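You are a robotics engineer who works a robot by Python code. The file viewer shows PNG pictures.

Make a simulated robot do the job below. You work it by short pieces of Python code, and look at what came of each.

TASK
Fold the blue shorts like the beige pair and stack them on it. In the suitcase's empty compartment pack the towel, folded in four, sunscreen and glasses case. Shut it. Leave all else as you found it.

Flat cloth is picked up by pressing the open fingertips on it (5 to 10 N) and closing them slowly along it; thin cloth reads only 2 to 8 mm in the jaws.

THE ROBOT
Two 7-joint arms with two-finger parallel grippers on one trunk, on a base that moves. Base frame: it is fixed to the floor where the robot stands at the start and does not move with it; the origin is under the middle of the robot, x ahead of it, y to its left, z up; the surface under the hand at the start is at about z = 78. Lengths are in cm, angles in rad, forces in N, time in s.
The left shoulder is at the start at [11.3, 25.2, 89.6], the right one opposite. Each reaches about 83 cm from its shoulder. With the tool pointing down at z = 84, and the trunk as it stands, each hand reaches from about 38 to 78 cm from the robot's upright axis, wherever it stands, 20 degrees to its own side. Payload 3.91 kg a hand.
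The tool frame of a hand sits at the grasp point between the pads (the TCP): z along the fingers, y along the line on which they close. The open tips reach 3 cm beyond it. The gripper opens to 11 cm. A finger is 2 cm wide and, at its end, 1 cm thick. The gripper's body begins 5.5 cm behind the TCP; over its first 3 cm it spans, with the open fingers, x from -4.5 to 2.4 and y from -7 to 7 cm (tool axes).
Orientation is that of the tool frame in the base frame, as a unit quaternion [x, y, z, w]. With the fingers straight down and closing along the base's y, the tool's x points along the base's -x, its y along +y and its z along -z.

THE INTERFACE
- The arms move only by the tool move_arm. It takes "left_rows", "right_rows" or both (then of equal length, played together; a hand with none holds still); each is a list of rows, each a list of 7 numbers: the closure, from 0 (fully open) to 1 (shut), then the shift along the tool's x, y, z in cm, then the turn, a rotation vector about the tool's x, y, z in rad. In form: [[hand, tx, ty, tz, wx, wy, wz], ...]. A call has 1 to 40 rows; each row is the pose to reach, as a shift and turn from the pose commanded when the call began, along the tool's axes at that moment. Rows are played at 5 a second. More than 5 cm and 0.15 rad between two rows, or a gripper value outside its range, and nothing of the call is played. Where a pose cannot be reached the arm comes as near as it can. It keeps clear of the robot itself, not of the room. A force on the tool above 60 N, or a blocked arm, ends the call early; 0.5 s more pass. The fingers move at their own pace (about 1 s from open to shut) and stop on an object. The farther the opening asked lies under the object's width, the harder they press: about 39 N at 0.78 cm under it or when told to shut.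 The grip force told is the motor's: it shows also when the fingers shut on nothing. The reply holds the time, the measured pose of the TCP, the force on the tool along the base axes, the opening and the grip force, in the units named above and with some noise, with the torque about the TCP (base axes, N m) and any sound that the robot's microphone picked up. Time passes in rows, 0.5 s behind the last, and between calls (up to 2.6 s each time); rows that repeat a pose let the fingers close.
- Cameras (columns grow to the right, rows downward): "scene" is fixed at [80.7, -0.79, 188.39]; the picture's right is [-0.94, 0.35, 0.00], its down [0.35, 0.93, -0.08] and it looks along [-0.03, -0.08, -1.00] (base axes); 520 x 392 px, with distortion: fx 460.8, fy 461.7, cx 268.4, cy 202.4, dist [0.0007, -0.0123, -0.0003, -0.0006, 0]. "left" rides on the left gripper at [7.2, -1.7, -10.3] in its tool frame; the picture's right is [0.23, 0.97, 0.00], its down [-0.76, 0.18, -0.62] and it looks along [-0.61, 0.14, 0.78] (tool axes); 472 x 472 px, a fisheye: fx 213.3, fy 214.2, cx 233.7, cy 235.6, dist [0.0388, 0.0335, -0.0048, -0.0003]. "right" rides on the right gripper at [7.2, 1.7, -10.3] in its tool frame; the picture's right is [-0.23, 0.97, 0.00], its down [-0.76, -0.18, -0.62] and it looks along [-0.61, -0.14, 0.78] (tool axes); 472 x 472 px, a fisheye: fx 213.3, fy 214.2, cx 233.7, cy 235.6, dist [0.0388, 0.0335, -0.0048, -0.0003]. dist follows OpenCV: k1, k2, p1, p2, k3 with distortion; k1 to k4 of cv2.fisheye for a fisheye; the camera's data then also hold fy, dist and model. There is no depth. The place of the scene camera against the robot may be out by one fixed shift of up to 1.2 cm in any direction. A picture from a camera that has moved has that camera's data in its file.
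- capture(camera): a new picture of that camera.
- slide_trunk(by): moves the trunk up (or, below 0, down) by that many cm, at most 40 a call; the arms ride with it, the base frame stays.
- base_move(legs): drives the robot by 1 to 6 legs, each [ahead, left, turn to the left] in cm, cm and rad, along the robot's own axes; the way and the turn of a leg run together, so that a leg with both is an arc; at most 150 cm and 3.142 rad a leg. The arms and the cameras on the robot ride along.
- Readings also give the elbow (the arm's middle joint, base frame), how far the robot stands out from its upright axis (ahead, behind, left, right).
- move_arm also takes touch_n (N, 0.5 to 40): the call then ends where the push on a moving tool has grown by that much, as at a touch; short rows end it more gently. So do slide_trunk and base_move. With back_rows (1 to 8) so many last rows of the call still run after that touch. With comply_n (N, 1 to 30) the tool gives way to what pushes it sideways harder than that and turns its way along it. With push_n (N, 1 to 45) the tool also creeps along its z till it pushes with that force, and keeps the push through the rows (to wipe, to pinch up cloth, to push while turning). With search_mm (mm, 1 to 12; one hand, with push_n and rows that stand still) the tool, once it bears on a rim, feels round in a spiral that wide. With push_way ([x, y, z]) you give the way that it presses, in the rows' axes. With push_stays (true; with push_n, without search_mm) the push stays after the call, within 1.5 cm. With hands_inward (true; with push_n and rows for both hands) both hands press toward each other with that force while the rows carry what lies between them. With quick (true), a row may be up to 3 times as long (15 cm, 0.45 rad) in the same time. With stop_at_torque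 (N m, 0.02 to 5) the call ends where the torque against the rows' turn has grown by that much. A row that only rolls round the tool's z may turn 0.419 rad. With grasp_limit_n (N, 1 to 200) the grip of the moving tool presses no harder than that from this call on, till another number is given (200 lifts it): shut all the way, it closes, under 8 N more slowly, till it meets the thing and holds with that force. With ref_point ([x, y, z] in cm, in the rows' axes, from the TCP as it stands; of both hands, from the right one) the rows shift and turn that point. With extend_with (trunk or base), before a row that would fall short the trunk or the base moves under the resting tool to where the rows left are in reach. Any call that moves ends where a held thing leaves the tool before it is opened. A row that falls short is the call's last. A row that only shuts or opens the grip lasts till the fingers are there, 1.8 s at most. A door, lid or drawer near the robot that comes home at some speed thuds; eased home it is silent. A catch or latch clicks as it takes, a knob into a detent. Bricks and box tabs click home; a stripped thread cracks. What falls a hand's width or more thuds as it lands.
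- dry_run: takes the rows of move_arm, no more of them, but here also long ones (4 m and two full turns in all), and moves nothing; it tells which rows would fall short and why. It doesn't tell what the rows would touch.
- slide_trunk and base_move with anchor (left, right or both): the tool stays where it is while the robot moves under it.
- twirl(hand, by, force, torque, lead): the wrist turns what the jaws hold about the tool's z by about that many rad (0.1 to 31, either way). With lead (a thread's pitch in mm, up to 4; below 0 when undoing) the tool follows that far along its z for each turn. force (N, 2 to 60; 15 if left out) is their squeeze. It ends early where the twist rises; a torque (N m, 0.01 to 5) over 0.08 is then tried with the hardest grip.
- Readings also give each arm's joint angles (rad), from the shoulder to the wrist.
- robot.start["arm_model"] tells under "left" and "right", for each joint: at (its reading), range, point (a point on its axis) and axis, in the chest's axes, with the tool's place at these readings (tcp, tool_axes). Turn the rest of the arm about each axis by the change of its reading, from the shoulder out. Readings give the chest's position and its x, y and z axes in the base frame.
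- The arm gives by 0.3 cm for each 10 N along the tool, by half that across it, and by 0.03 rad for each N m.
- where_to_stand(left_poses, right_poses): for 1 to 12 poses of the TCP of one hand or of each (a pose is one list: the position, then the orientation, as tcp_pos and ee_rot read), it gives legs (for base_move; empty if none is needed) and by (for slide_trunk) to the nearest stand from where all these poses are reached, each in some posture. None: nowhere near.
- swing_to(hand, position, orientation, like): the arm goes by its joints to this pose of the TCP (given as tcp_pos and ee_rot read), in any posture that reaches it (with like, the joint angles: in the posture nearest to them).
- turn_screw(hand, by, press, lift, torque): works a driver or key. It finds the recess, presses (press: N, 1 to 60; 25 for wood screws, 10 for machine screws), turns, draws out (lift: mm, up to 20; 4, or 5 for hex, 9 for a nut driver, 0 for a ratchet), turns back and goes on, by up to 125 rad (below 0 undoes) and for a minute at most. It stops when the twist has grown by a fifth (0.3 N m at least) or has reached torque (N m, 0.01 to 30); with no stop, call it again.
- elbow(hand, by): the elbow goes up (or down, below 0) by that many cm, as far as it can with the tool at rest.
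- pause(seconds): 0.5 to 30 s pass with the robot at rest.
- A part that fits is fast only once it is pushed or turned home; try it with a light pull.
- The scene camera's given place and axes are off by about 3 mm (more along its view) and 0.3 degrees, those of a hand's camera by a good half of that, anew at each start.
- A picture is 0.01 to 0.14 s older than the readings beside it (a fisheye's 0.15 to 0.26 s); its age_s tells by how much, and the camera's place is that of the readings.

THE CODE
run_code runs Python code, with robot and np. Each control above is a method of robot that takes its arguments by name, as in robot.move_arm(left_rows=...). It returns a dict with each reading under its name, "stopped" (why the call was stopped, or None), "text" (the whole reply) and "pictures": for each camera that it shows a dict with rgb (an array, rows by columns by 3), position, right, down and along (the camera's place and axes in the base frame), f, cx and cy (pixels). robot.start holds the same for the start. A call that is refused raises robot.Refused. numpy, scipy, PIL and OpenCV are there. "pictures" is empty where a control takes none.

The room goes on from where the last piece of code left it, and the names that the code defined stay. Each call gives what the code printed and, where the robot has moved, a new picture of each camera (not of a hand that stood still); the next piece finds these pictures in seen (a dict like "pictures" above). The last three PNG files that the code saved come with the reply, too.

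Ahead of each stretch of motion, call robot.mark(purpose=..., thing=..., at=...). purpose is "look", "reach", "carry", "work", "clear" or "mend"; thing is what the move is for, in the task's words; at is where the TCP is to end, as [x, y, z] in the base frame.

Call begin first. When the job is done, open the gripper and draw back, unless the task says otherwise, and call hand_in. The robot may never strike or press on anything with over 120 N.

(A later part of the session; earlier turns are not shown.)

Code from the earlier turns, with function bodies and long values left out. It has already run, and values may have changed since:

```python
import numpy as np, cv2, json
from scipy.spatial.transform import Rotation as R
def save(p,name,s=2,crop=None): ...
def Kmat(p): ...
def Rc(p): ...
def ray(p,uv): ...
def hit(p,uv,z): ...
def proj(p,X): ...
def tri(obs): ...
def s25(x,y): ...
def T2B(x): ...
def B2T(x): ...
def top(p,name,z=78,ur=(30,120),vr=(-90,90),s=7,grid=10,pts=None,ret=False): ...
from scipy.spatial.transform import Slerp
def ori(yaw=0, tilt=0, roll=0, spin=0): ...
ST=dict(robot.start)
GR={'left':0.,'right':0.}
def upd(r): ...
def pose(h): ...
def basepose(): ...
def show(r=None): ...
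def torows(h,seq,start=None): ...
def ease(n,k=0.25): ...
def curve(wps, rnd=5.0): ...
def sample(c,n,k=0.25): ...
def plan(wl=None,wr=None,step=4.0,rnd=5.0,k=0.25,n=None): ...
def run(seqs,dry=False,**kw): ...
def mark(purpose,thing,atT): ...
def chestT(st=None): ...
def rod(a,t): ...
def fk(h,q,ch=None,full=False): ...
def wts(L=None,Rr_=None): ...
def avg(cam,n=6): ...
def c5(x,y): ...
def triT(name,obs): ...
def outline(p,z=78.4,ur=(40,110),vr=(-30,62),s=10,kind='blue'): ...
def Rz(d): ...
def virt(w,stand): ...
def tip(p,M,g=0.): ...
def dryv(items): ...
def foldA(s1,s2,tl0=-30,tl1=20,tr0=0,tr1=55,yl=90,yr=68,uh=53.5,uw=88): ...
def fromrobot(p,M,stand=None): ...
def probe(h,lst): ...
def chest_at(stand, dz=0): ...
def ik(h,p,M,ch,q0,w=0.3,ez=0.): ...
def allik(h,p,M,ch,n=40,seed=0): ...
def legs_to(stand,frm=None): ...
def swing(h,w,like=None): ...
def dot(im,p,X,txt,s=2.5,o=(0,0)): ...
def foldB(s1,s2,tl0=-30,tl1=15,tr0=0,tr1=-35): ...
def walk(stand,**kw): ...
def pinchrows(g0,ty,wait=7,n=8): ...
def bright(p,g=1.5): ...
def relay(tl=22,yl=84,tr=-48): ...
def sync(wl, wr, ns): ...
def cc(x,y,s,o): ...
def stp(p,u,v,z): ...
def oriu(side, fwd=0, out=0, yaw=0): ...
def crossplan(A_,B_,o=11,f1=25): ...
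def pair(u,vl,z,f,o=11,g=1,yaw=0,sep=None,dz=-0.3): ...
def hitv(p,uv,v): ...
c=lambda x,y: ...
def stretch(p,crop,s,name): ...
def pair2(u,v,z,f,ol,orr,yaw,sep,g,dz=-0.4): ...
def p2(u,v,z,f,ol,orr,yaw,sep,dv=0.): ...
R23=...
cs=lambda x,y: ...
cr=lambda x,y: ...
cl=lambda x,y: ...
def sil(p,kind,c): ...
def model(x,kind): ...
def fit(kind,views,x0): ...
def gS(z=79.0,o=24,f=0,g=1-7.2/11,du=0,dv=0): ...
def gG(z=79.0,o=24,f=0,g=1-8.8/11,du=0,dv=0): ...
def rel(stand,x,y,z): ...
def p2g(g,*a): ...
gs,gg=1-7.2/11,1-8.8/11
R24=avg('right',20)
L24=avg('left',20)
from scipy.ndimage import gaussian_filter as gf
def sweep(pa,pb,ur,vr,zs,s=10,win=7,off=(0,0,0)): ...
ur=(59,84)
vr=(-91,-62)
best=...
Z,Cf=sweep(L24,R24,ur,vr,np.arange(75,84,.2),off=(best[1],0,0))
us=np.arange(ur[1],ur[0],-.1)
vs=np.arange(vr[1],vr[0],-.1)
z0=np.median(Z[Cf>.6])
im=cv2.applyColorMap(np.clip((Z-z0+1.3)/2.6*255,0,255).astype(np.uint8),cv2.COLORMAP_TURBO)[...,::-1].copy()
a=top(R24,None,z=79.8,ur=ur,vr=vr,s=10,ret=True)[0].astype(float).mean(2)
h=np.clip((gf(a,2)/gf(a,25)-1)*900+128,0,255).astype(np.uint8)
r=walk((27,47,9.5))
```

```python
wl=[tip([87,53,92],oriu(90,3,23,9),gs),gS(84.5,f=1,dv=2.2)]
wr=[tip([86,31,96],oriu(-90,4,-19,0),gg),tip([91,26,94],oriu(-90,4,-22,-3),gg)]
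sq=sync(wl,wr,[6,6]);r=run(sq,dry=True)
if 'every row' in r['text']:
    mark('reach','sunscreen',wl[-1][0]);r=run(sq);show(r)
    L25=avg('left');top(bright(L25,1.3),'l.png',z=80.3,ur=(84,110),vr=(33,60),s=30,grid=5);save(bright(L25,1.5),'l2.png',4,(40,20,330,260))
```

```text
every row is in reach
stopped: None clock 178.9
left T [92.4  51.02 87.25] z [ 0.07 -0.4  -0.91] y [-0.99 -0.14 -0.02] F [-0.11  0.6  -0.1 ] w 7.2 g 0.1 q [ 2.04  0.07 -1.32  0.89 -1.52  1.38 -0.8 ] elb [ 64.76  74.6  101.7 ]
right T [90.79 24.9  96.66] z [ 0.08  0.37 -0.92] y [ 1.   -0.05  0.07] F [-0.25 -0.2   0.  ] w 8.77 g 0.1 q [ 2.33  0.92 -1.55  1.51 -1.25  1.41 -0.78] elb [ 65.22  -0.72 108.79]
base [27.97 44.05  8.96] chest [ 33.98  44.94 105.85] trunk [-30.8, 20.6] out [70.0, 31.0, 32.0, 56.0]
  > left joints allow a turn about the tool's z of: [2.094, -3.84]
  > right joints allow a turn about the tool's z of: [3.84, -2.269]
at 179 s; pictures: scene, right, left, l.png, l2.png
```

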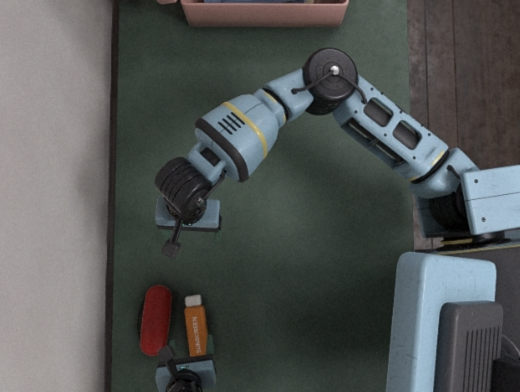

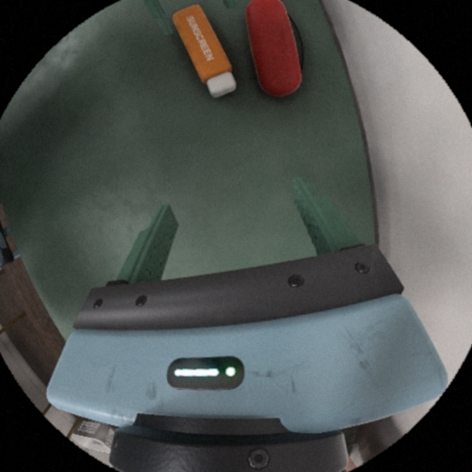

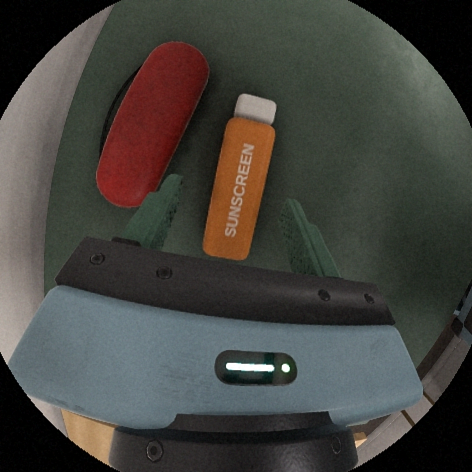

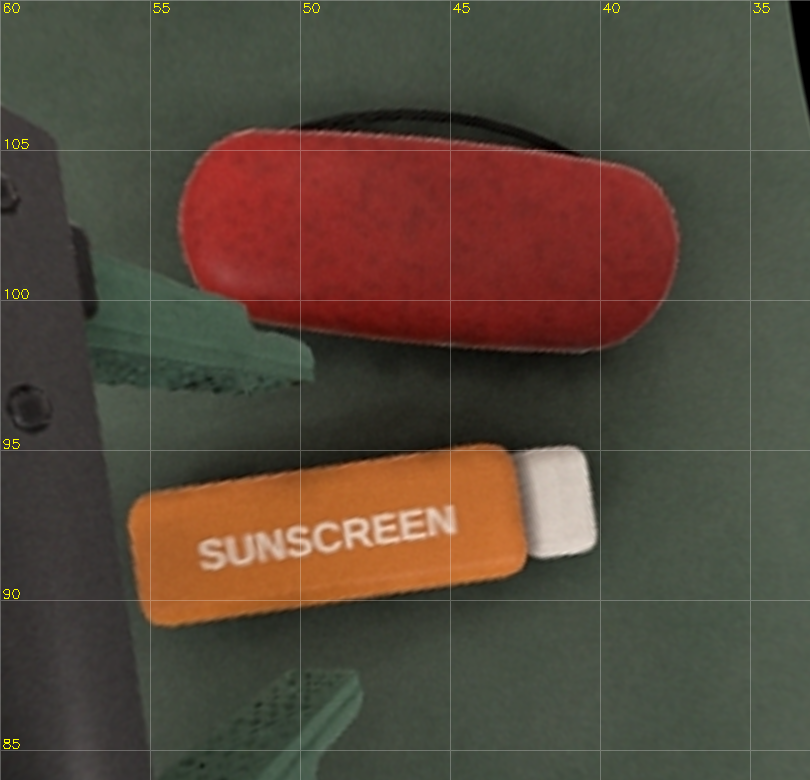

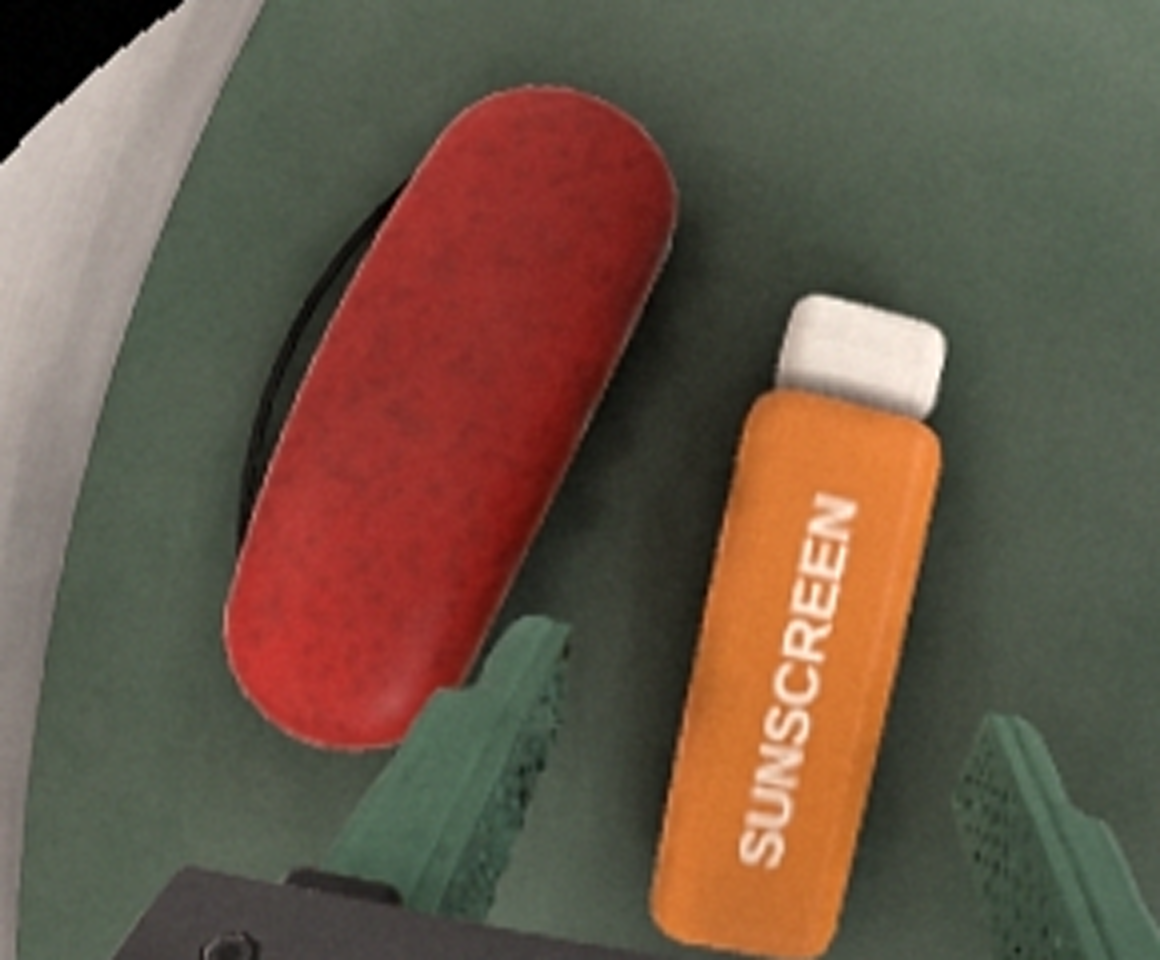

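```python
w=tip([92.35,48.0,79.2],oriu(90,0,24,8.6),gs)
sq=plan(wl=[w],n=5,k=0.35);r=run(sq,dry=True)
if 'every row' in r['text']:
    mark('reach','sunscreen',w[0]);r=run(sq);show(r)
    r=upd(robot.move_arm(left_rows=[[1,0,0,0,0,0,0]],grasp_limit_n=15));GR['left']=1.;show(r)
R25=avg('right');top(bright(R25,1.3),'r.png',z=80.3,ur=(84,110),vr=(33,60),s=30,grid=5)
```

```text
every row is in reach
stopped: None clock 180.3
left T [92.23 49.2  81.87] z [ 0.06 -0.4  -0.91] y [-0.99 -0.15  0.  ] F [ 0.3   0.64 -0.2 ] w 7.2 g 0.1 q [ 1.96  0.01 -1.35  0.83 -1.55  1.31 -0.82] elb [64.61 72.63 99.21]
right T [90.8  24.91 96.67] z [ 0.08  0.37 -0.92] y [ 1.   -0.05  0.07] F [-0.25 -0.2   0.1 ] w 8.77 g 0.0 q [ 2.33  0.92 -1.55  1.51 -1.25  1.41 -0.78] elb [ 65.22  -0.72 108.79]
base [27.99 44.05  8.96] chest [ 34.    44.94 105.84] trunk [-30.8, 20.6] out [70.0, 31.0, 31.0, 56.0]
  > left joints allow a turn about the tool's z of: [2.094, -3.84]
stopped: None clock 182.1
left T [92.18 49.19 81.89] z [ 0.06 -0.4  -0.92] y [-0.99 -0.15  0.  ] F [ 0.2   0.61 -0.7 ] w 4.46 g 14.6 q [ 1.96  0.01 -1.35  0.83 -1.56  1.31 -0.81] elb [64.58 72.72 99.2 ]
right T [90.8  24.9  96.66] z [ 0.08  0.37 -0.92] y [ 1.   -0.05  0.07] F [-0.28 -0.1   0.  ] w 8.77 g 0.0 q [ 2.33  0.92 -1.55  1.51 -1.25  1.41 -0.78] elb [ 65.22  -0.72 108.79]
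base [27.99 44.05  8.96] chest [ 34.    44.93 105.84] trunk [-30.8, 20.6] out [70.0, 31.0, 31.0, 56.0]
  > left joints allow a turn about the tool's z of: [2.094, -3.84]
at 182 s; pictures: scene, left, r.png
```

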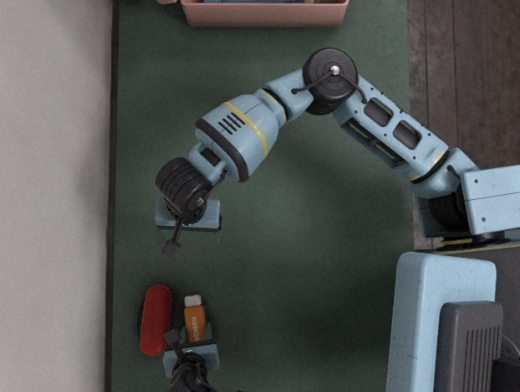

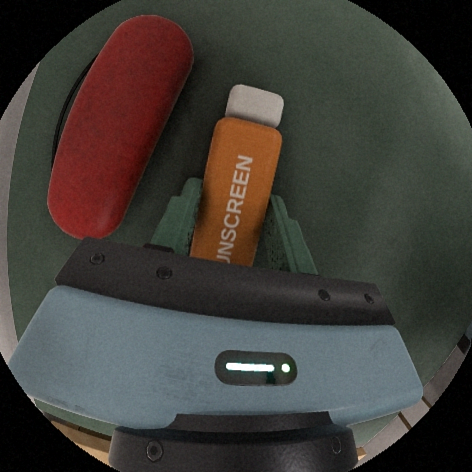

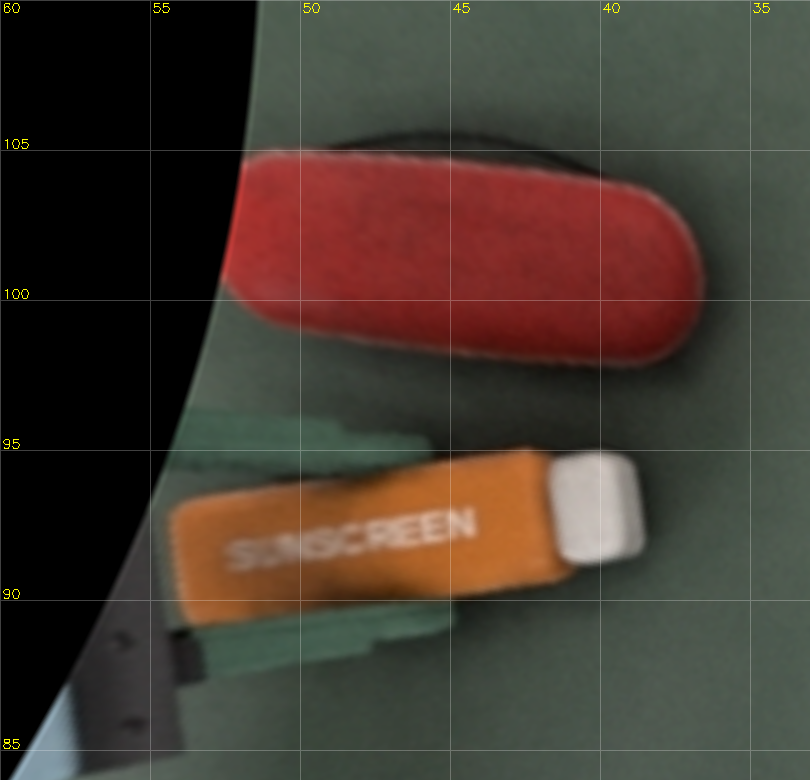

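```python
b=basepose();gg=1-9.6/11
wl=[tip([91.5,49,86],oriu(90,0,24,12),1),tip([85,61,93],oriu(90,0,24,50),1),tip(rel(b,55,16,96),oriu(90,0,24,90+b[2]),1)]
wr=[tip([93,28,93.5],oriu(-90,4,-22,-3),gg),tip([98.5,36,90],oriu(-90,3,-23,-5),gg),tip([101.6,42.2,85.2],oriu(-90,1,-24,-5.3),gg)]
sq=sync(wl,wr,[4,7,8]);r=run(sq,dry=True)
if 'every row' in r['text']:
    mark('reach','glasses case',wr[-1][0]);r=run(sq);show(r)
    R26=avg('right');top(bright(R26,1.3),'r.png',z=80.3,ur=(90,112),vr=(33,60),s=30,grid=5)
```

```text
every row is in reach
stopped: None clock 186.4
left T [78.65 68.37 98.69] z [ 0.41  0.06 -0.91] y [ 0.15 -0.99  0.  ] F [-0.38 -0.14 -1.3 ] w 4.46 g 14.8 q [ 2.26  0.69 -1.35  1.96 -1.79  1.67  1.22] elb [ 55.79  93.02 108.3 ]
right T [101.42  41.    87.95] z [ 0.06  0.41 -0.91] y [ 1.   -0.1   0.02] F [-0.41 -0.04  0.4 ] w 9.56 g 0.0 q [ 2.16  0.28 -1.57  0.71 -1.25  1.31 -0.94] elb [ 72.93  18.99 105.01]
base [27.99 44.05  8.96] chest [ 34.01  44.91 105.77] trunk [-30.8, 20.6] out [78.0, 31.0, 51.0, 38.0]
  > left joints allow a turn about the tool's z of: [4.189, -1.92]
  > right joints allow a turn about the tool's z of: [4.014, -1.92]
at 186 s; pictures: scene, right, left, r.png
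```

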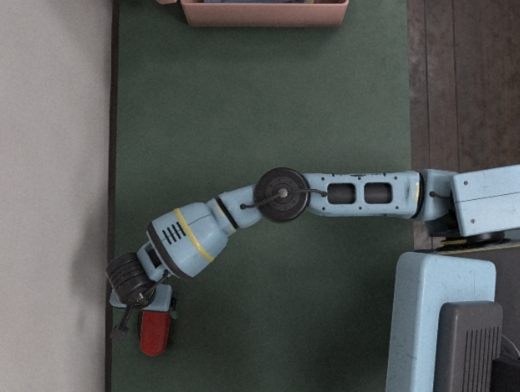

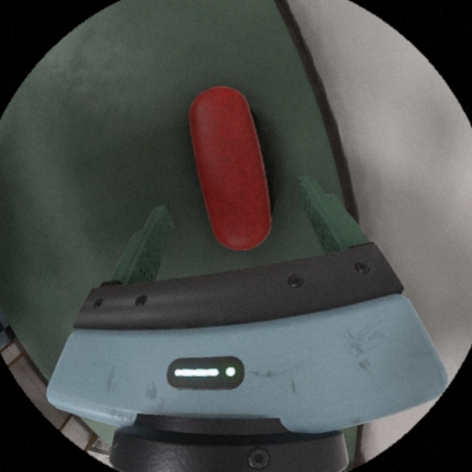

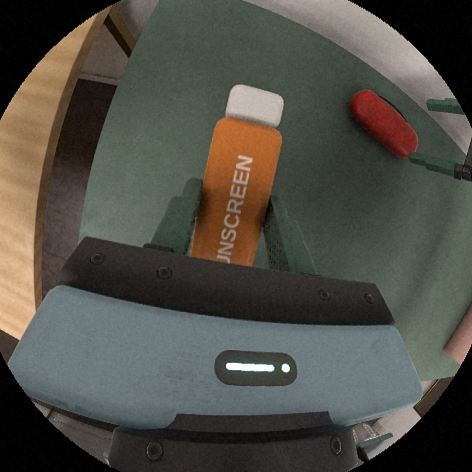

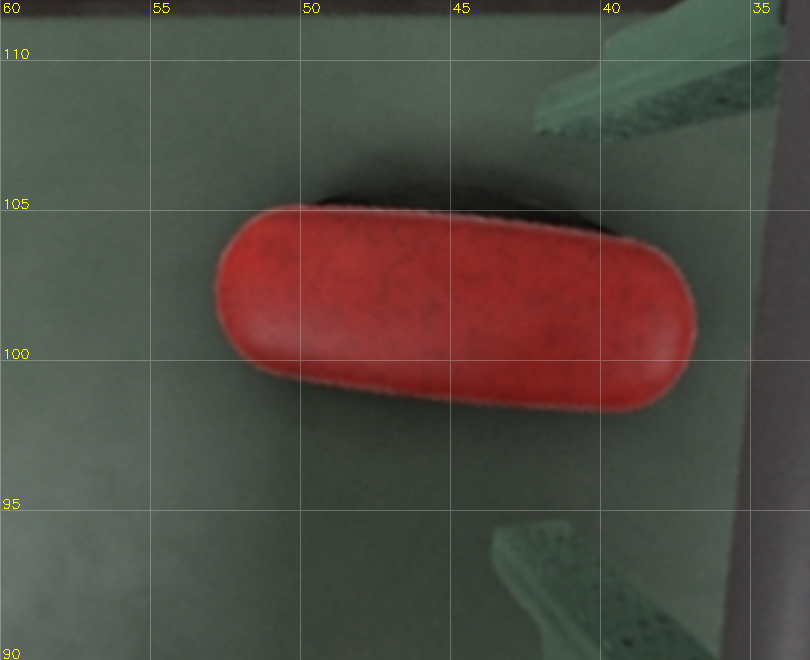

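```python
w=tip([101.9,45.3,78.9],oriu(-90,0,-24,-5.7),gg)
sq=plan(wr=[w],n=5,k=0.35);r=run(sq,dry=True)
if 'every row' in r['text']:
    mark('reach','glasses case',w[0]);r=run(sq);show(r)
    r=upd(robot.move_arm(right_rows=[[1,0,0,0,0,0,0]],grasp_limit_n=15));GR['right']=1.;show(r)
```

```text
every row is in reach
stopped: None clock 187.8
left T [78.67 68.35 98.71] z [ 0.41  0.06 -0.91] y [ 0.15 -0.99  0.  ] F [-0.42  0.27 -1.5 ] w 4.46 g 14.8 q [ 2.26  0.69 -1.35  1.96 -1.79  1.67  1.22] elb [ 55.79  93.02 108.3 ]
right T [101.79  44.04  81.67] z [ 0.04  0.4  -0.91] y [ 1.  -0.1 -0. ] F [-0.06 -0.13  0.  ] w 9.56 g 0.1 q [ 2.06  0.1  -1.55  0.41 -1.24  1.28 -1.07] elb [ 72.44  25.21 101.69]
base [27.99 44.05  8.96] chest [ 34.    44.91 105.78] trunk [-30.8, 20.6] out [79.0, 31.0, 51.0, 32.0]
  > right joints allow a turn about the tool's z of: [4.014, -1.92]
stopped: None clock 189.4
left T [78.67 68.37 98.7 ] z [ 0.41  0.06 -0.91] y [ 0.15 -0.99  0.  ] F [-0.91 -0.12 -1.7 ] w 4.46 g 14.9 q [ 2.26  0.69 -1.35  1.96 -1.79  1.67  1.22] elb [ 55.79  93.02 108.3 ]
right T [101.84  44.06  81.69] z [ 0.04  0.4  -0.91] y [ 1.  -0.1 -0. ] F [-0.39 -0.68  0.1 ] w 7.09 g 13.3 q [ 2.06  0.09 -1.55  0.4  -1.24  1.28 -1.08] elb [ 72.38  25.39 101.71]
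base [27.99 44.05  8.96] chest [ 34.01  44.91 105.78] trunk [-30.8, 20.6] out [78.0, 31.0, 51.0, 32.0]
  > right joints allow a turn about the tool's z of: [4.014, -1.92]
at 189 s; pictures: scene, right
```

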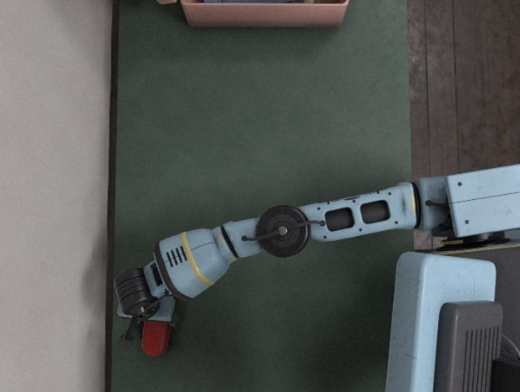

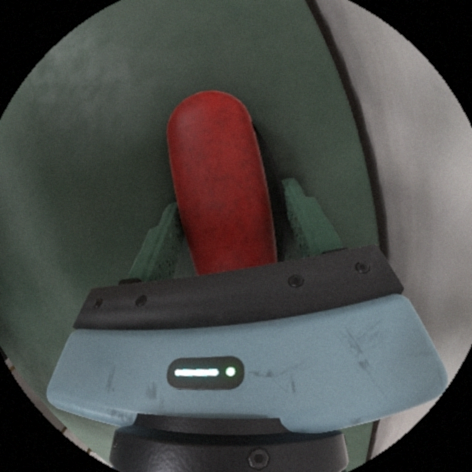

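```python
R27=avg('right')
w=tip([100.3,44.5,85],oriu(-90,0,-24,-8),1)
sq=plan(wr=[w],n=6,k=0.35);mark('carry','glasses case',w[0]);r=run(sq);show(r)
R28=avg('right')
save(np.hstack([bright(R27,1.8)['rgb'][70:290,130:340],bright(R28,1.8)['rgb'][70:290,130:340]]),'r.png',3.3)
```

```text
stopped: None clock 190.9
left T [78.68 68.37 98.7 ] z [ 0.41  0.06 -0.91] y [ 0.15 -0.99  0.  ] F [-0.67  0.07 -1.5 ] w 4.46 g 14.8 q [ 2.26  0.69 -1.35  1.96 -1.79  1.67  1.22] elb [ 55.79  93.02 108.3 ]
right T [100.14  43.31  87.74] z [ 0.06  0.4  -0.91] y [ 0.99 -0.14 -0.  ] F [-0.62 -0.34 -1.  ] w 7.07 g 12.7 q [ 2.15  0.28 -1.57  0.78 -1.27  1.28 -0.81] elb [ 72.97  19.2  104.91]
base [27.99 44.05  8.96] chest [ 34.01  44.92 105.77] trunk [-30.8, 20.6] out [76.0, 31.0, 51.0, 38.0]
  > right joints allow a turn about the tool's z of: [3.84, -2.094]
at 191 s; pictures: scene, right, r.png
```

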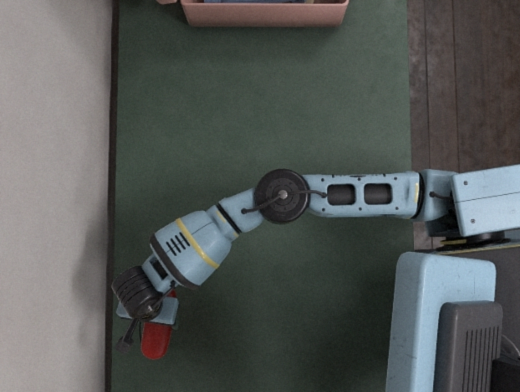

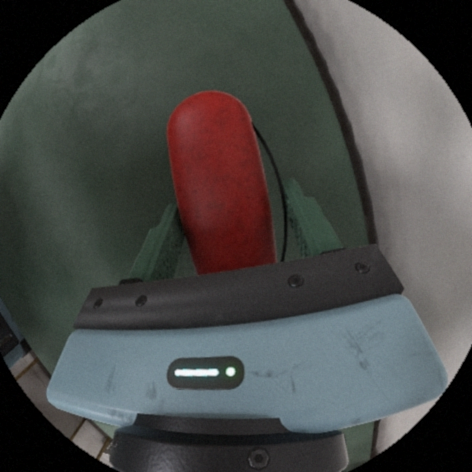

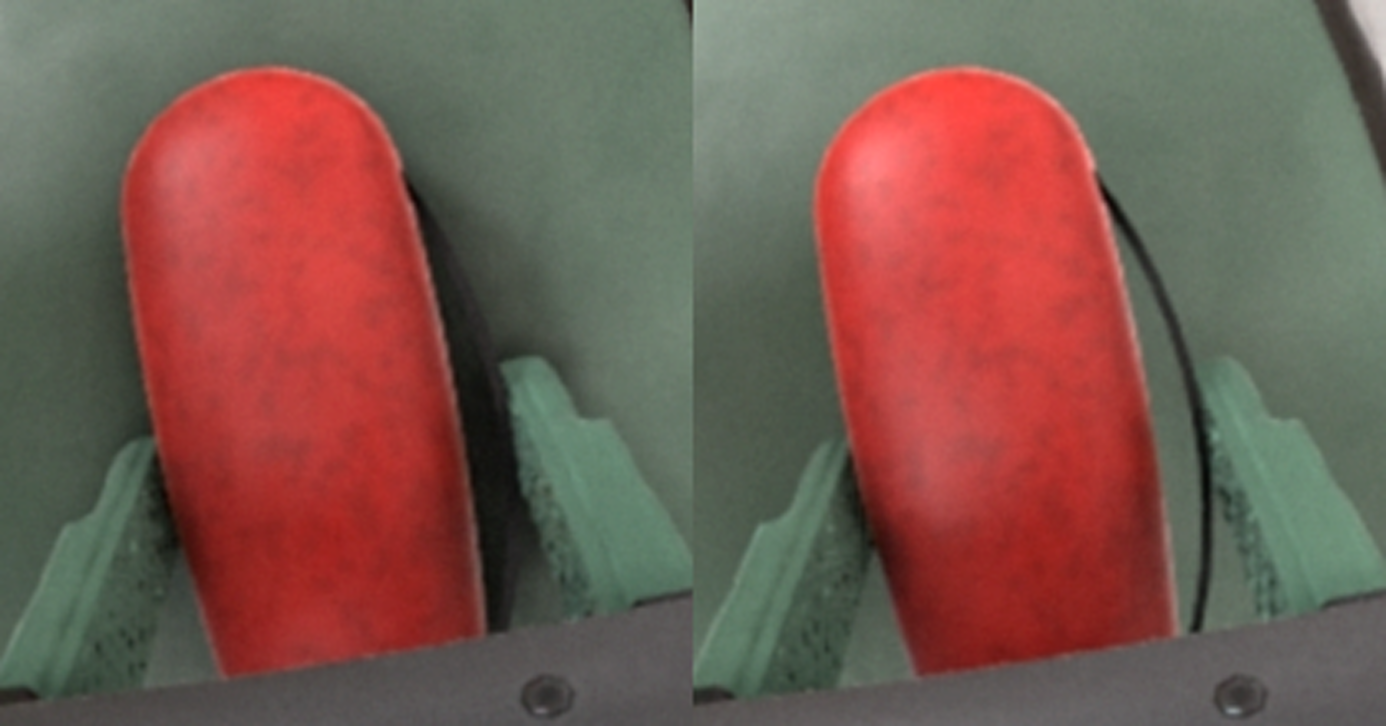

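```python
HU,HZ,TH=96.1,88.9,4.2
def lidpose(a,r=27,beta=0,vt=-28.8,g=0.5,off=0.,flip=1,ya=0):
    # a: lid angle (0 shut). fingers point to -v, close along the lid's normal
    ar=np.radians(a);er=np.array([-np.cos(ar),0,np.sin(ar)]);n=np.array([np.sin(ar),0,np.cos(ar)]);b_=np.radians(beta)
    z=np.array([0,-1,0])*np.cos(b_)+er*np.sin(b_);y=flip*n;M=np.stack([np.cross(y,z),y,z],1)
    M=R.from_rotvec(er*np.radians(ya)).as_matrix()@M
    return tip(np.array([HU,vt,HZ])+er*r+n*(TH/2+off),M,g)
for fl in(1,-1): print(fl,lidpose(105,flip=fl)[1][:,0],lidpose(0,flip=fl)[1][:,0])
def pS(z=79.9,u=86.1,v=-71.6,g=1,o=24): return tip([u,v,z],oriu(90,0,o,90),g)
def pG(z=79.6,u=86.4,v=-81.6,g=1,o=24): return tip([u,v,z],oriu(-90,0,-o,-90),g)
for st in[(26,-38,-30),(25,-42,-27),(26,-46,-27),(24,-42,-33)]:
    wr_=tip(rel(st,52,-22,96),oriu(-90,0,-24,-90+st[2]),1);wl_=tip(rel(st,52,22,97),oriu(90,0,24,90+st[2]),1)
    it=[(st,pS(93,u=82),wr_),(st,pS(),wr_),(st,pS(95,u=80),wr_),(st,wl_,pG(93,u=82)),(st,wl_,pG())]
    print(st,'pack:',end=' ');dryv(it)
    for fl in(1,-1):
      for be in(0,20):
        it=[(st,tip([75,-15,105],ori(-90*0,45)if 0 else lidpose(60,beta=be,flip=fl)[1],.3),None)]+[(st,lidpose(a,beta=be,flip=fl,vt=vt),None) for a,vt in((100,-22),(105,-28.8),(80,-28.8),(55,-28.8),(30,-28.8),(2,-28.8),(2,-22))]
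        print('   lid',fl,be,end=' ');t=robot.dry_run(left_rows=torows('left',[virt(l,s) for s,l,_ in it]))['text'];print(t[:170])
```

```text
1 [-0.26  0.   -0.97] [1. 0. 0.]
-1 [0.26 0.   0.97] [-1.  0.  0.]
(26, -38, -30) pack: every row is in reach
   lid 1 0 every row is in reach
   lid 1 20 every row is in reach
   lid -1 0 left hand would fall short: row 1 (row 1: joint 4 at its end (1 is at the shoulder); short by 23.3 cm and 1.03 rad; another posture of the arm reaches the last pose; with
   lid -1 20 left hand would fall short: row 1 (row 1: joint 4 at its end (1 is at the shoulder); short by 25.1 cm and 1.274 rad; another posture of the arm reaches the last pose; wit
(25, -42, -27) pack: every row is in reach
   lid 1 0 left hand would fall short: row 2 (row 2: the arm is stretched; short by 0.3 cm and 0.0 rad; another posture of the arm reaches the last pose; with extend_with the robot 
   lid 1 20 every row is in reach
   lid -1 0 every row is in reach
   lid -1 20 every row is in reach
(26, -46, -27) pack: every row is in reach
   lid 1 0 left hand would fall short: row 2, 3 (row 2: the arm is stretched; short by 1.2 cm and 0.017 rad; another posture of the arm reaches the last pose; with extend_with the r
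   lid 1 20 every row is in reach
   lid -1 0 left hand would fall short: row 2, 3 (row 2: the arm is stretched; short by 1.1 cm and 0.017 rad; another posture of the arm reaches the last pose; with extend_with the r
   lid -1 20 every row is in reach
(24, -42, -33) pack: every row is in reach
   lid 1 0 every row is in reach
   lid 1 20 every row is in reach
   lid -1 0 left hand would fall short: row 1 (row 1: joint 4 at its end (1 is at the shoulder); short by 28.0 cm and 1.047 rad; another posture of the arm reaches the last pose; wit
   lid -1 20 left hand would fall short: row 1 (row 1: joint 4 at its end (1 is at the shoulder); short by 30.6 cm and 1.326 rad; another posture of the arm reaches the last pose; wit
at 191 s; pictures: scene
```

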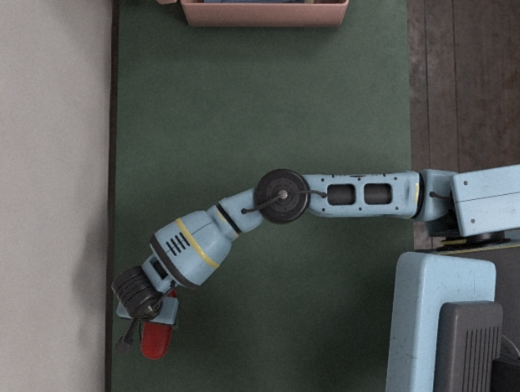

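```python
b=basepose()
wr=[tip([93,39,91],oriu(-90,0,-24,-35),1),tip(rel(b,53,-18,96),oriu(-90,0,-24,-75+b[2]),1)]
sq=plan(wr=wr,step=4.0,rnd=8);r=run(sq,dry=True)
if 'every row' in r['text']:
    mark('carry','glasses case',wr[-1][0]);r=run(sq);show(r)
    M1=(21,1,-10);SL=(24.3,-42,-29)
    mark('carry','sunscreen and glasses case',[80,-55,98.7])
    r=upd(robot.base_move(legs=[legs_to(M1),legs_to(SL,M1)]));show(r)
```

```text
every row is in reach
stopped: None clock 193.6
left T [78.68 68.37 98.7 ] z [ 0.41  0.06 -0.91] y [ 0.15 -0.99  0.  ] F [-0.55  0.33 -1.3 ] w 4.46 g 14.4 q [ 2.26  0.69 -1.35  1.96 -1.79  1.67  1.22] elb [ 55.79  93.02 108.3 ]
right T [81.95 33.95 98.75] z [ 0.37  0.17 -0.91] y [ 0.41 -0.91 -0.  ] F [-0.44  0.05 -0.8 ] w 7.07 g 12.7 q [ 2.6   0.83 -1.74  2.05 -1.58  1.33  0.97] elb [ 65.22   1.52 114.8 ]
base [27.99 44.05  8.96] chest [ 34.02  44.91 105.73] trunk [-30.8, 20.6] out [58.0, 31.0, 51.0, 54.0]
  > right joints allow a turn about the tool's z of: [1.92, -3.84]
stopped: None clock 201.9
left T [ 78.94 -54.2   98.66] z [ 0.36 -0.21 -0.91] y [-0.49 -0.87  0.01] F [-0.16  0.15 -1.2 ] w 4.46 g 15.5 q [ 2.26  0.69 -1.35  1.96 -1.79  1.67  1.22] elb [ 75.98 -20.62 108.31]
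right T [ 60.53 -83.47  98.69] z [ 0.4  -0.09 -0.91] y [-0.24 -0.97 -0.  ] F [-0.51  0.24 -0.9 ] w 7.07 g 12.6 q [ 2.6   0.83 -1.75  2.04 -1.58  1.33  0.97] elb [ 27.38 -98.84 114.79]
base [ 23.84 -42.24 -28.75] chest [ 29.3  -45.46 105.73] trunk [-30.8, 20.6] out [58.0, 31.0, 51.0, 54.0]
at 202 s; pictures: scene, right, left
```

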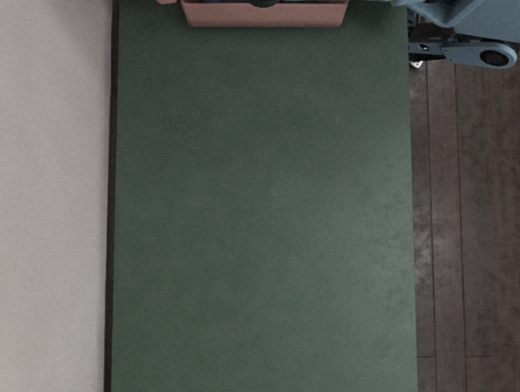

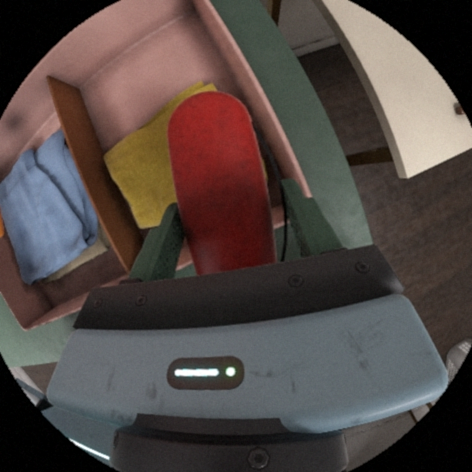

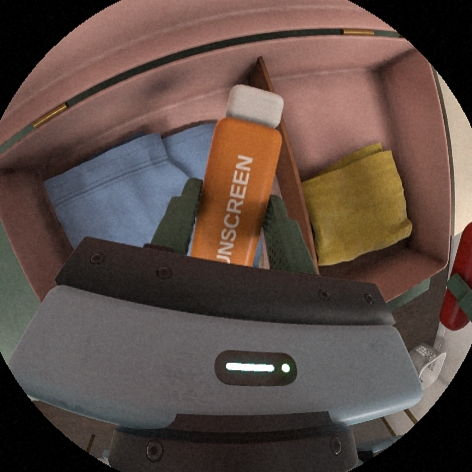

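```python
L29=avg('left');R29=avg('right')
wl=[pS(94,u=83.5,v=-67),pS(88,u=85,v=-71.8),pS(83.5,u=85.4,v=-71.9)]
sq=plan(wl=wl,step=3.2,k=0.35,rnd=5);r=run(sq,dry=True)
if 'every row' in r['text']:
    mark('carry','sunscreen',pS()[0]);r=run(sq);show(r)
    L30=avg('left');top(bright(L30,1.3),'l.png',z=78.9,ur=(70,100),vr=(-94,-58),s=25,grid=5);top(bright(L29,1.3),'l2.png',z=78.9,ur=(70,100),vr=(-94,-58),s=25,grid=5)
```

```text
every row is in reach
stopped: None clock 204.8
left T [ 84.18 -71.93  86.19] z [ 0.41  0.   -0.91] y [-0. -1. -0.] F [-0.48  0.14 -1.5 ] w 4.46 g 14.5 q [ 2.11  0.05 -1.54  1.05 -2.04  1.55  1.51] elb [ 71.42 -41.51 103.51]
right T [ 60.53 -83.47  98.7 ] z [ 0.4  -0.09 -0.91] y [-0.24 -0.97 -0.  ] F [-0.57  0.11 -0.7 ] w 7.07 g 12.6 q [ 2.6   0.83 -1.75  2.04 -1.58  1.33  0.97] elb [ 27.42 -98.91 114.82]
base [ 23.84 -42.25 -28.75] chest [ 29.31 -45.45 105.73] trunk [-30.8, 20.6] out [70.0, 31.0, 31.0, 54.0]
  > left joints allow a turn about the tool's z of: [4.538, -1.571]
at 205 s; pictures: scene, left, l.png, l2.png
```

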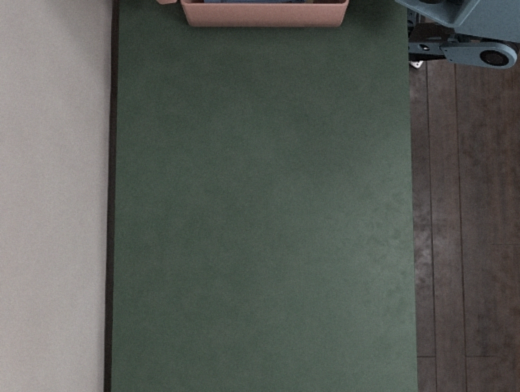

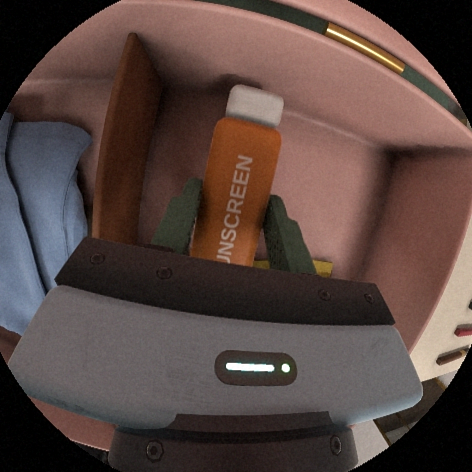

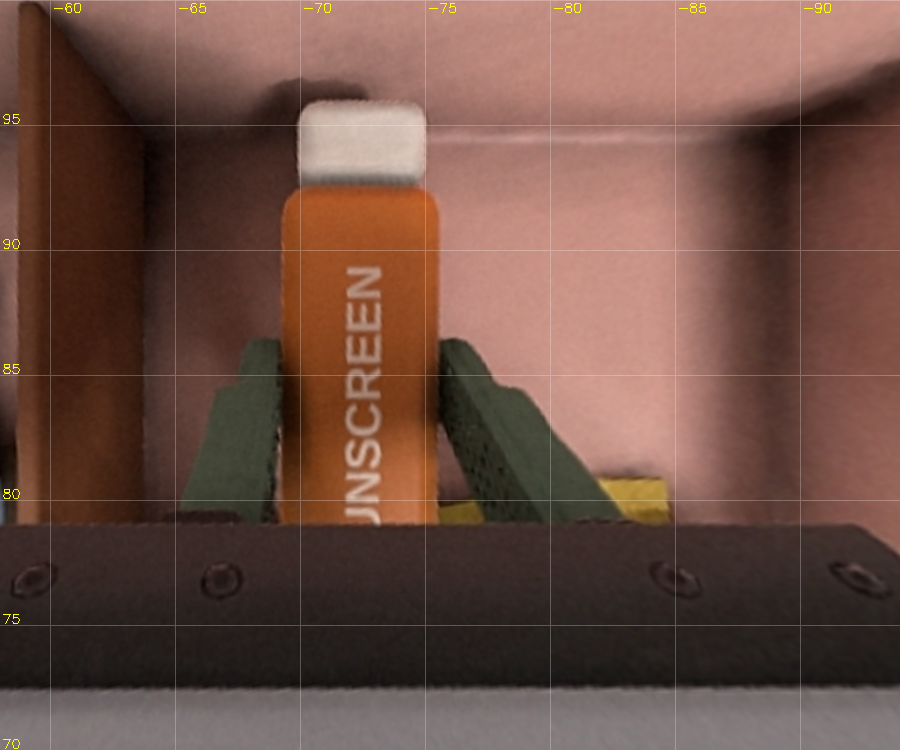

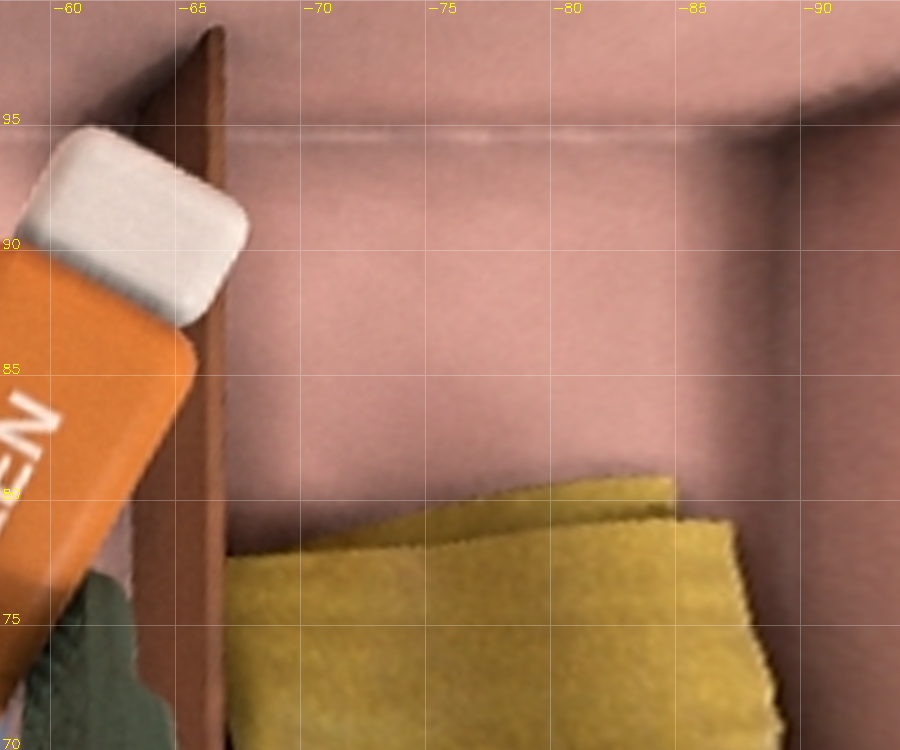

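```python
sq={'left':[pS(82.3,u=85.9,v=-71.7),pS(81.3,u=86.1),pS(80.8,u=86.1),pS(80.4,u=86.1),pS(80.1,u=86.1),pS(79.8,u=86.1),pS(79.5,u=86.1),pS(79.2,u=86.1)]}
mark('carry','sunscreen',pS()[0]);r=run(sq,touch_n=3);show(r)
p,M=pose('left');print(p+3*M[:,2])
```

```text
stopped: stopped in row 7 (left hand): the force on the tool changed by as much as was asked; the commanded pose now lies on the row's line, as far along as the tool got clock 207.3
left T [ 84.89 -71.54  82.87] z [ 0.41 -0.   -0.91] y [-0. -1.  0.] F [-0.48  0.14  0.  ] w 4.46 g 15.0 q [ 2.06  0.06 -1.56  1.04 -2.07  1.49  1.51] elb [ 71.52 -41.13 101.69]
right T [ 60.51 -83.46  98.7 ] z [ 0.4  -0.09 -0.91] y [-0.24 -0.97 -0.  ] F [-0.7   0.17 -0.7 ] w 7.07 g 12.9 q [ 2.6   0.83 -1.75  2.04 -1.58  1.33  0.97] elb [ 27.42 -98.91 114.82]
base [ 23.83 -42.26 -28.75] chest [ 29.29 -45.45 105.73] trunk [-30.8, 20.6] out [71.0, 31.0, 32.0, 54.0]
  > left joints allow a turn about the tool's z of: [4.538, -1.571]
  > stopped in row 7 (left hand): the force on the tool changed by as much as was asked; the commanded pose now lies on the row's line, as far along as the tool got
[ 86.11 -71.55  80.13]
at 207 s; pictures: scene, left
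```

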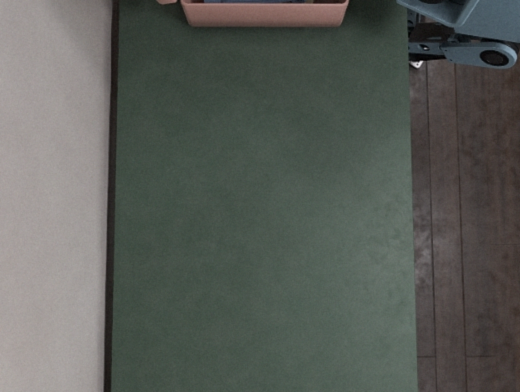

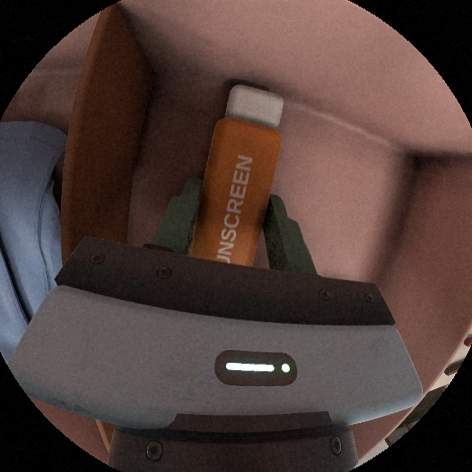

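```python
ch=chestT()
for fl in(1,-1):
  for be in(10,25):
    q=np.array(ST['left_joint angles']);p,M=pose('left');w0=(np.array([81,-55,100.]),M,.4);w1=lidpose(105,beta=be,flip=fl,vt=-20)
    print('flip',fl,'beta',be,'turn',np.degrees(R.from_matrix(M.T@w1[1]).magnitude()).round())
    c=curve([(p,M,0),w0,(np.array([88,-14,108.]),Slerp([0,1],R.from_matrix([M,w1[1]]))(.75).as_matrix(),0),w1])
    seq=[(c[0][i],c[1][i]) for i in range(40,801,40)]+[lidpose(a,beta=be,flip=fl)[:2] for a in range(105,-1,-7)]
    for i,(p_,M_) in enumerate(seq):
        q,e=ik('left',p_,M_,ch,q,w=0.1)
        if i in(6,13,19,20,25,30,35): print('  ',i,q,round(e,2),fk('left',q,ch,True)[2][3])
```

```text
flip 1 beta 10 turn 151.0
   6 [ 2.23  0.89 -1.19  1.82 -1.52  1.76  1.69] 0.0 [ 74.68 -14.21 107.5 ]
   13 [ 2.    1.49 -1.05  1.37 -0.61  1.69  1.59] 0.0 [ 63.66   2.   105.34]
   19 [ 2.23  0.98 -1.07  0.19 -0.34  1.78  2.03] 2.11 [ 73.53 -11.14 107.68]
   20 [ 2.14  0.95 -1.05  0.42 -0.31  1.57  2.04] 0.0 [ 74.05 -12.15 106.02]
   25 [ 1.78  1.56 -1.    1.51  0.07  1.15  1.37] 0.0 [ 61.81   3.36 105.13]
   30 [ 1.82  1.92 -1.36  2.01  0.23  1.13  0.4 ] 0.0 [ 51.66   7.89 107.93]
   35 [ 1.88  1.92 -1.84  2.1   0.08  1.1  -0.57] 0.0 [ 50.91   8.21 106.24]
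flip 1 beta 25 turn 162.0
   6 [ 2.2   0.93 -1.16  1.82 -1.47  1.72  1.65] 0.0 [ 74.28 -12.9  106.97]
   13 [ 1.91  1.51 -1.05  1.34 -0.41  1.65  1.46] 0.0 [ 62.99   2.52 105.02]
   19 [ 2.1   0.97 -1.09  0.19 -0.    1.7   1.98] 0.18 [ 73.88 -11.65 105.04]
   20 [ 1.93  1.09 -1.07  0.75  0.1   1.3   1.89] 0.0 [ 72.04  -7.99 102.21]
   25 [ 1.66  1.5  -0.99  1.47  0.36  1.25  1.14] 0.0 [ 63.33   2.25 103.76]
   30 [ 1.58  1.77 -1.21  1.87  0.34  1.39  0.28] 0.0 [ 56.68   6.11 107.55]
   35 [ 1.51  1.76 -1.47  1.95  0.06  1.33 -0.56] 0.0 [ 56.67   6.17 106.94]
flip -1 beta 10 turn 105.0
   6 [ 2.28  0.82 -1.32  2.02 -1.86  1.72  1.53] 0.0 [ 75.17 -16.39 108.58]
   13 [ 2.41  1.88 -1.5   1.94 -0.84  0.84 -0.23] 0.0 [ 52.46   7.79 103.  ]
   19 [ 2.32  0.99 -1.73  0.19  0.23  1.77 -1.17] 2.11 [ 73.53 -11.14 107.67]
   20 [ 2.33  0.97 -1.74  0.42  0.23  1.56 -1.22] 0.0 [ 73.76 -11.76 107.95]
   25 [ 2.44  1.56 -1.66  1.51  0.08  1.16 -1.78] 0.0 [ 61.79   3.38 105.32]
   30 [ 2.47  1.92 -1.82  2.01 -0.01  1.1  -2.48] 0.0 [ 51.52   7.91 101.21]
   35 [ 2.96  2.29 -2.38  2.1  -0.54  1.26 -3.  ] 0.0 [44.65  4.94 88.36]
flip -1 beta 25 turn 112.0
   6 [ 2.27  0.85 -1.31  2.05 -1.89  1.7   1.55] 0.0 [ 74.96 -15.5  108.38]
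   13 [ 2.53  1.94 -1.65  2.03 -0.86  0.66 -0.2 ] 0.0 [ 51.03   8.02 101.04]
   19 [ 2.24  0.97 -2.04  0.19  0.82  1.73 -1.24] 0.19 [ 73.86 -11.6  105.09]
   20 [ 2.4   1.09 -2.06  0.75  0.72  1.39 -1.47] 0.0 [ 71.95  -7.92 107.61]
   25 [ 2.57  1.5  -1.98  1.47  0.45  1.28 -2.06] 0.0 [ 63.26   2.29 105.6 ]
   30 [ 2.57  1.78 -2.03  1.87  0.16  1.33 -2.66] 0.0 [ 56.02   6.41 101.73]
   35 [ 2.97  2.12 -2.41  2.03 -0.45  1.42 -3.  ] 2.86 [49.04  5.95 91.58]
at 207 s; pictures: none, as the robot has not moved
```

```python
go=1-6.2/11;p,M=pose('left');t0=p+3*M[:,2];Ml=lidpose(105,beta=25)[1];SLp=Slerp([0,1],R.from_matrix([M,Ml]))
wl=[tip(t0,M,go),tip(t0+[-1.5,0,5],M,go),tip([82,-68,94],M,go),tip([81,-52,100],SLp(.12).as_matrix(),gs),tip([82,-36,103],SLp(.3).as_matrix(),gs)]
pr,Mr=pose('right')
wr=[(pr,Mr,1),(pr,Mr,1),tip([66,-84,96],oriu(-90,0,-24,-100),1),tip([79,-82.5,94.5],oriu(-90,0,-24,-93),1),pG(85.5,u=85.3,v=-81.7)]
sq=sync(wl,wr,[3,3,4,6,8]);r=run(sq,dry=True)
if 'every row' in r['text']:
    mark('carry','glasses case',pG()[0]);r=run(sq);show(r)
    R31=avg('right');top(bright(R31,1.3),'r.png',z=78.9,ur=(70,100),vr=(-96,-60),s=25,grid=5);top(bright(R31,1.3),'r2.png',z=88.7,ur=(70,100),vr=(-96,-60),s=25,grid=5)
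```

```text
every row is in reach
stopped: None clock 212.8
left T [ 82.12 -34.6  105.59] z [-0.09 -0.47 -0.88] y [ 0.4  -0.83  0.4 ] F [ 0.56  0.21 -0.2 ] w 7.31 g 0.0 q [ 2.13  1.24 -1.    1.8  -1.14  1.7   1.6 ] elb [ 69.33  -3.79 106.1 ]
right T [ 84.08 -81.7   88.19] z [ 0.41 -0.   -0.91] y [-0. -1.  0.] F [-0.21  0.56 -0.9 ] w 7.07 g 13.3 q [ 2.24  0.19 -1.73  0.98 -1.55  1.1   0.31] elb [ 46.03 -87.25 107.22]
base [ 23.84 -42.25 -28.75] chest [ 29.3  -45.45 105.78] trunk [-30.8, 20.6] out [76.0, 31.0, 63.0, 36.0]
  > left joints allow a turn about the tool's z of: [4.712, -1.396]
  > right joints allow a turn about the tool's z of: [2.618, -3.316]
at 213 s; pictures: scene, right, left, r.png, r2.png
```

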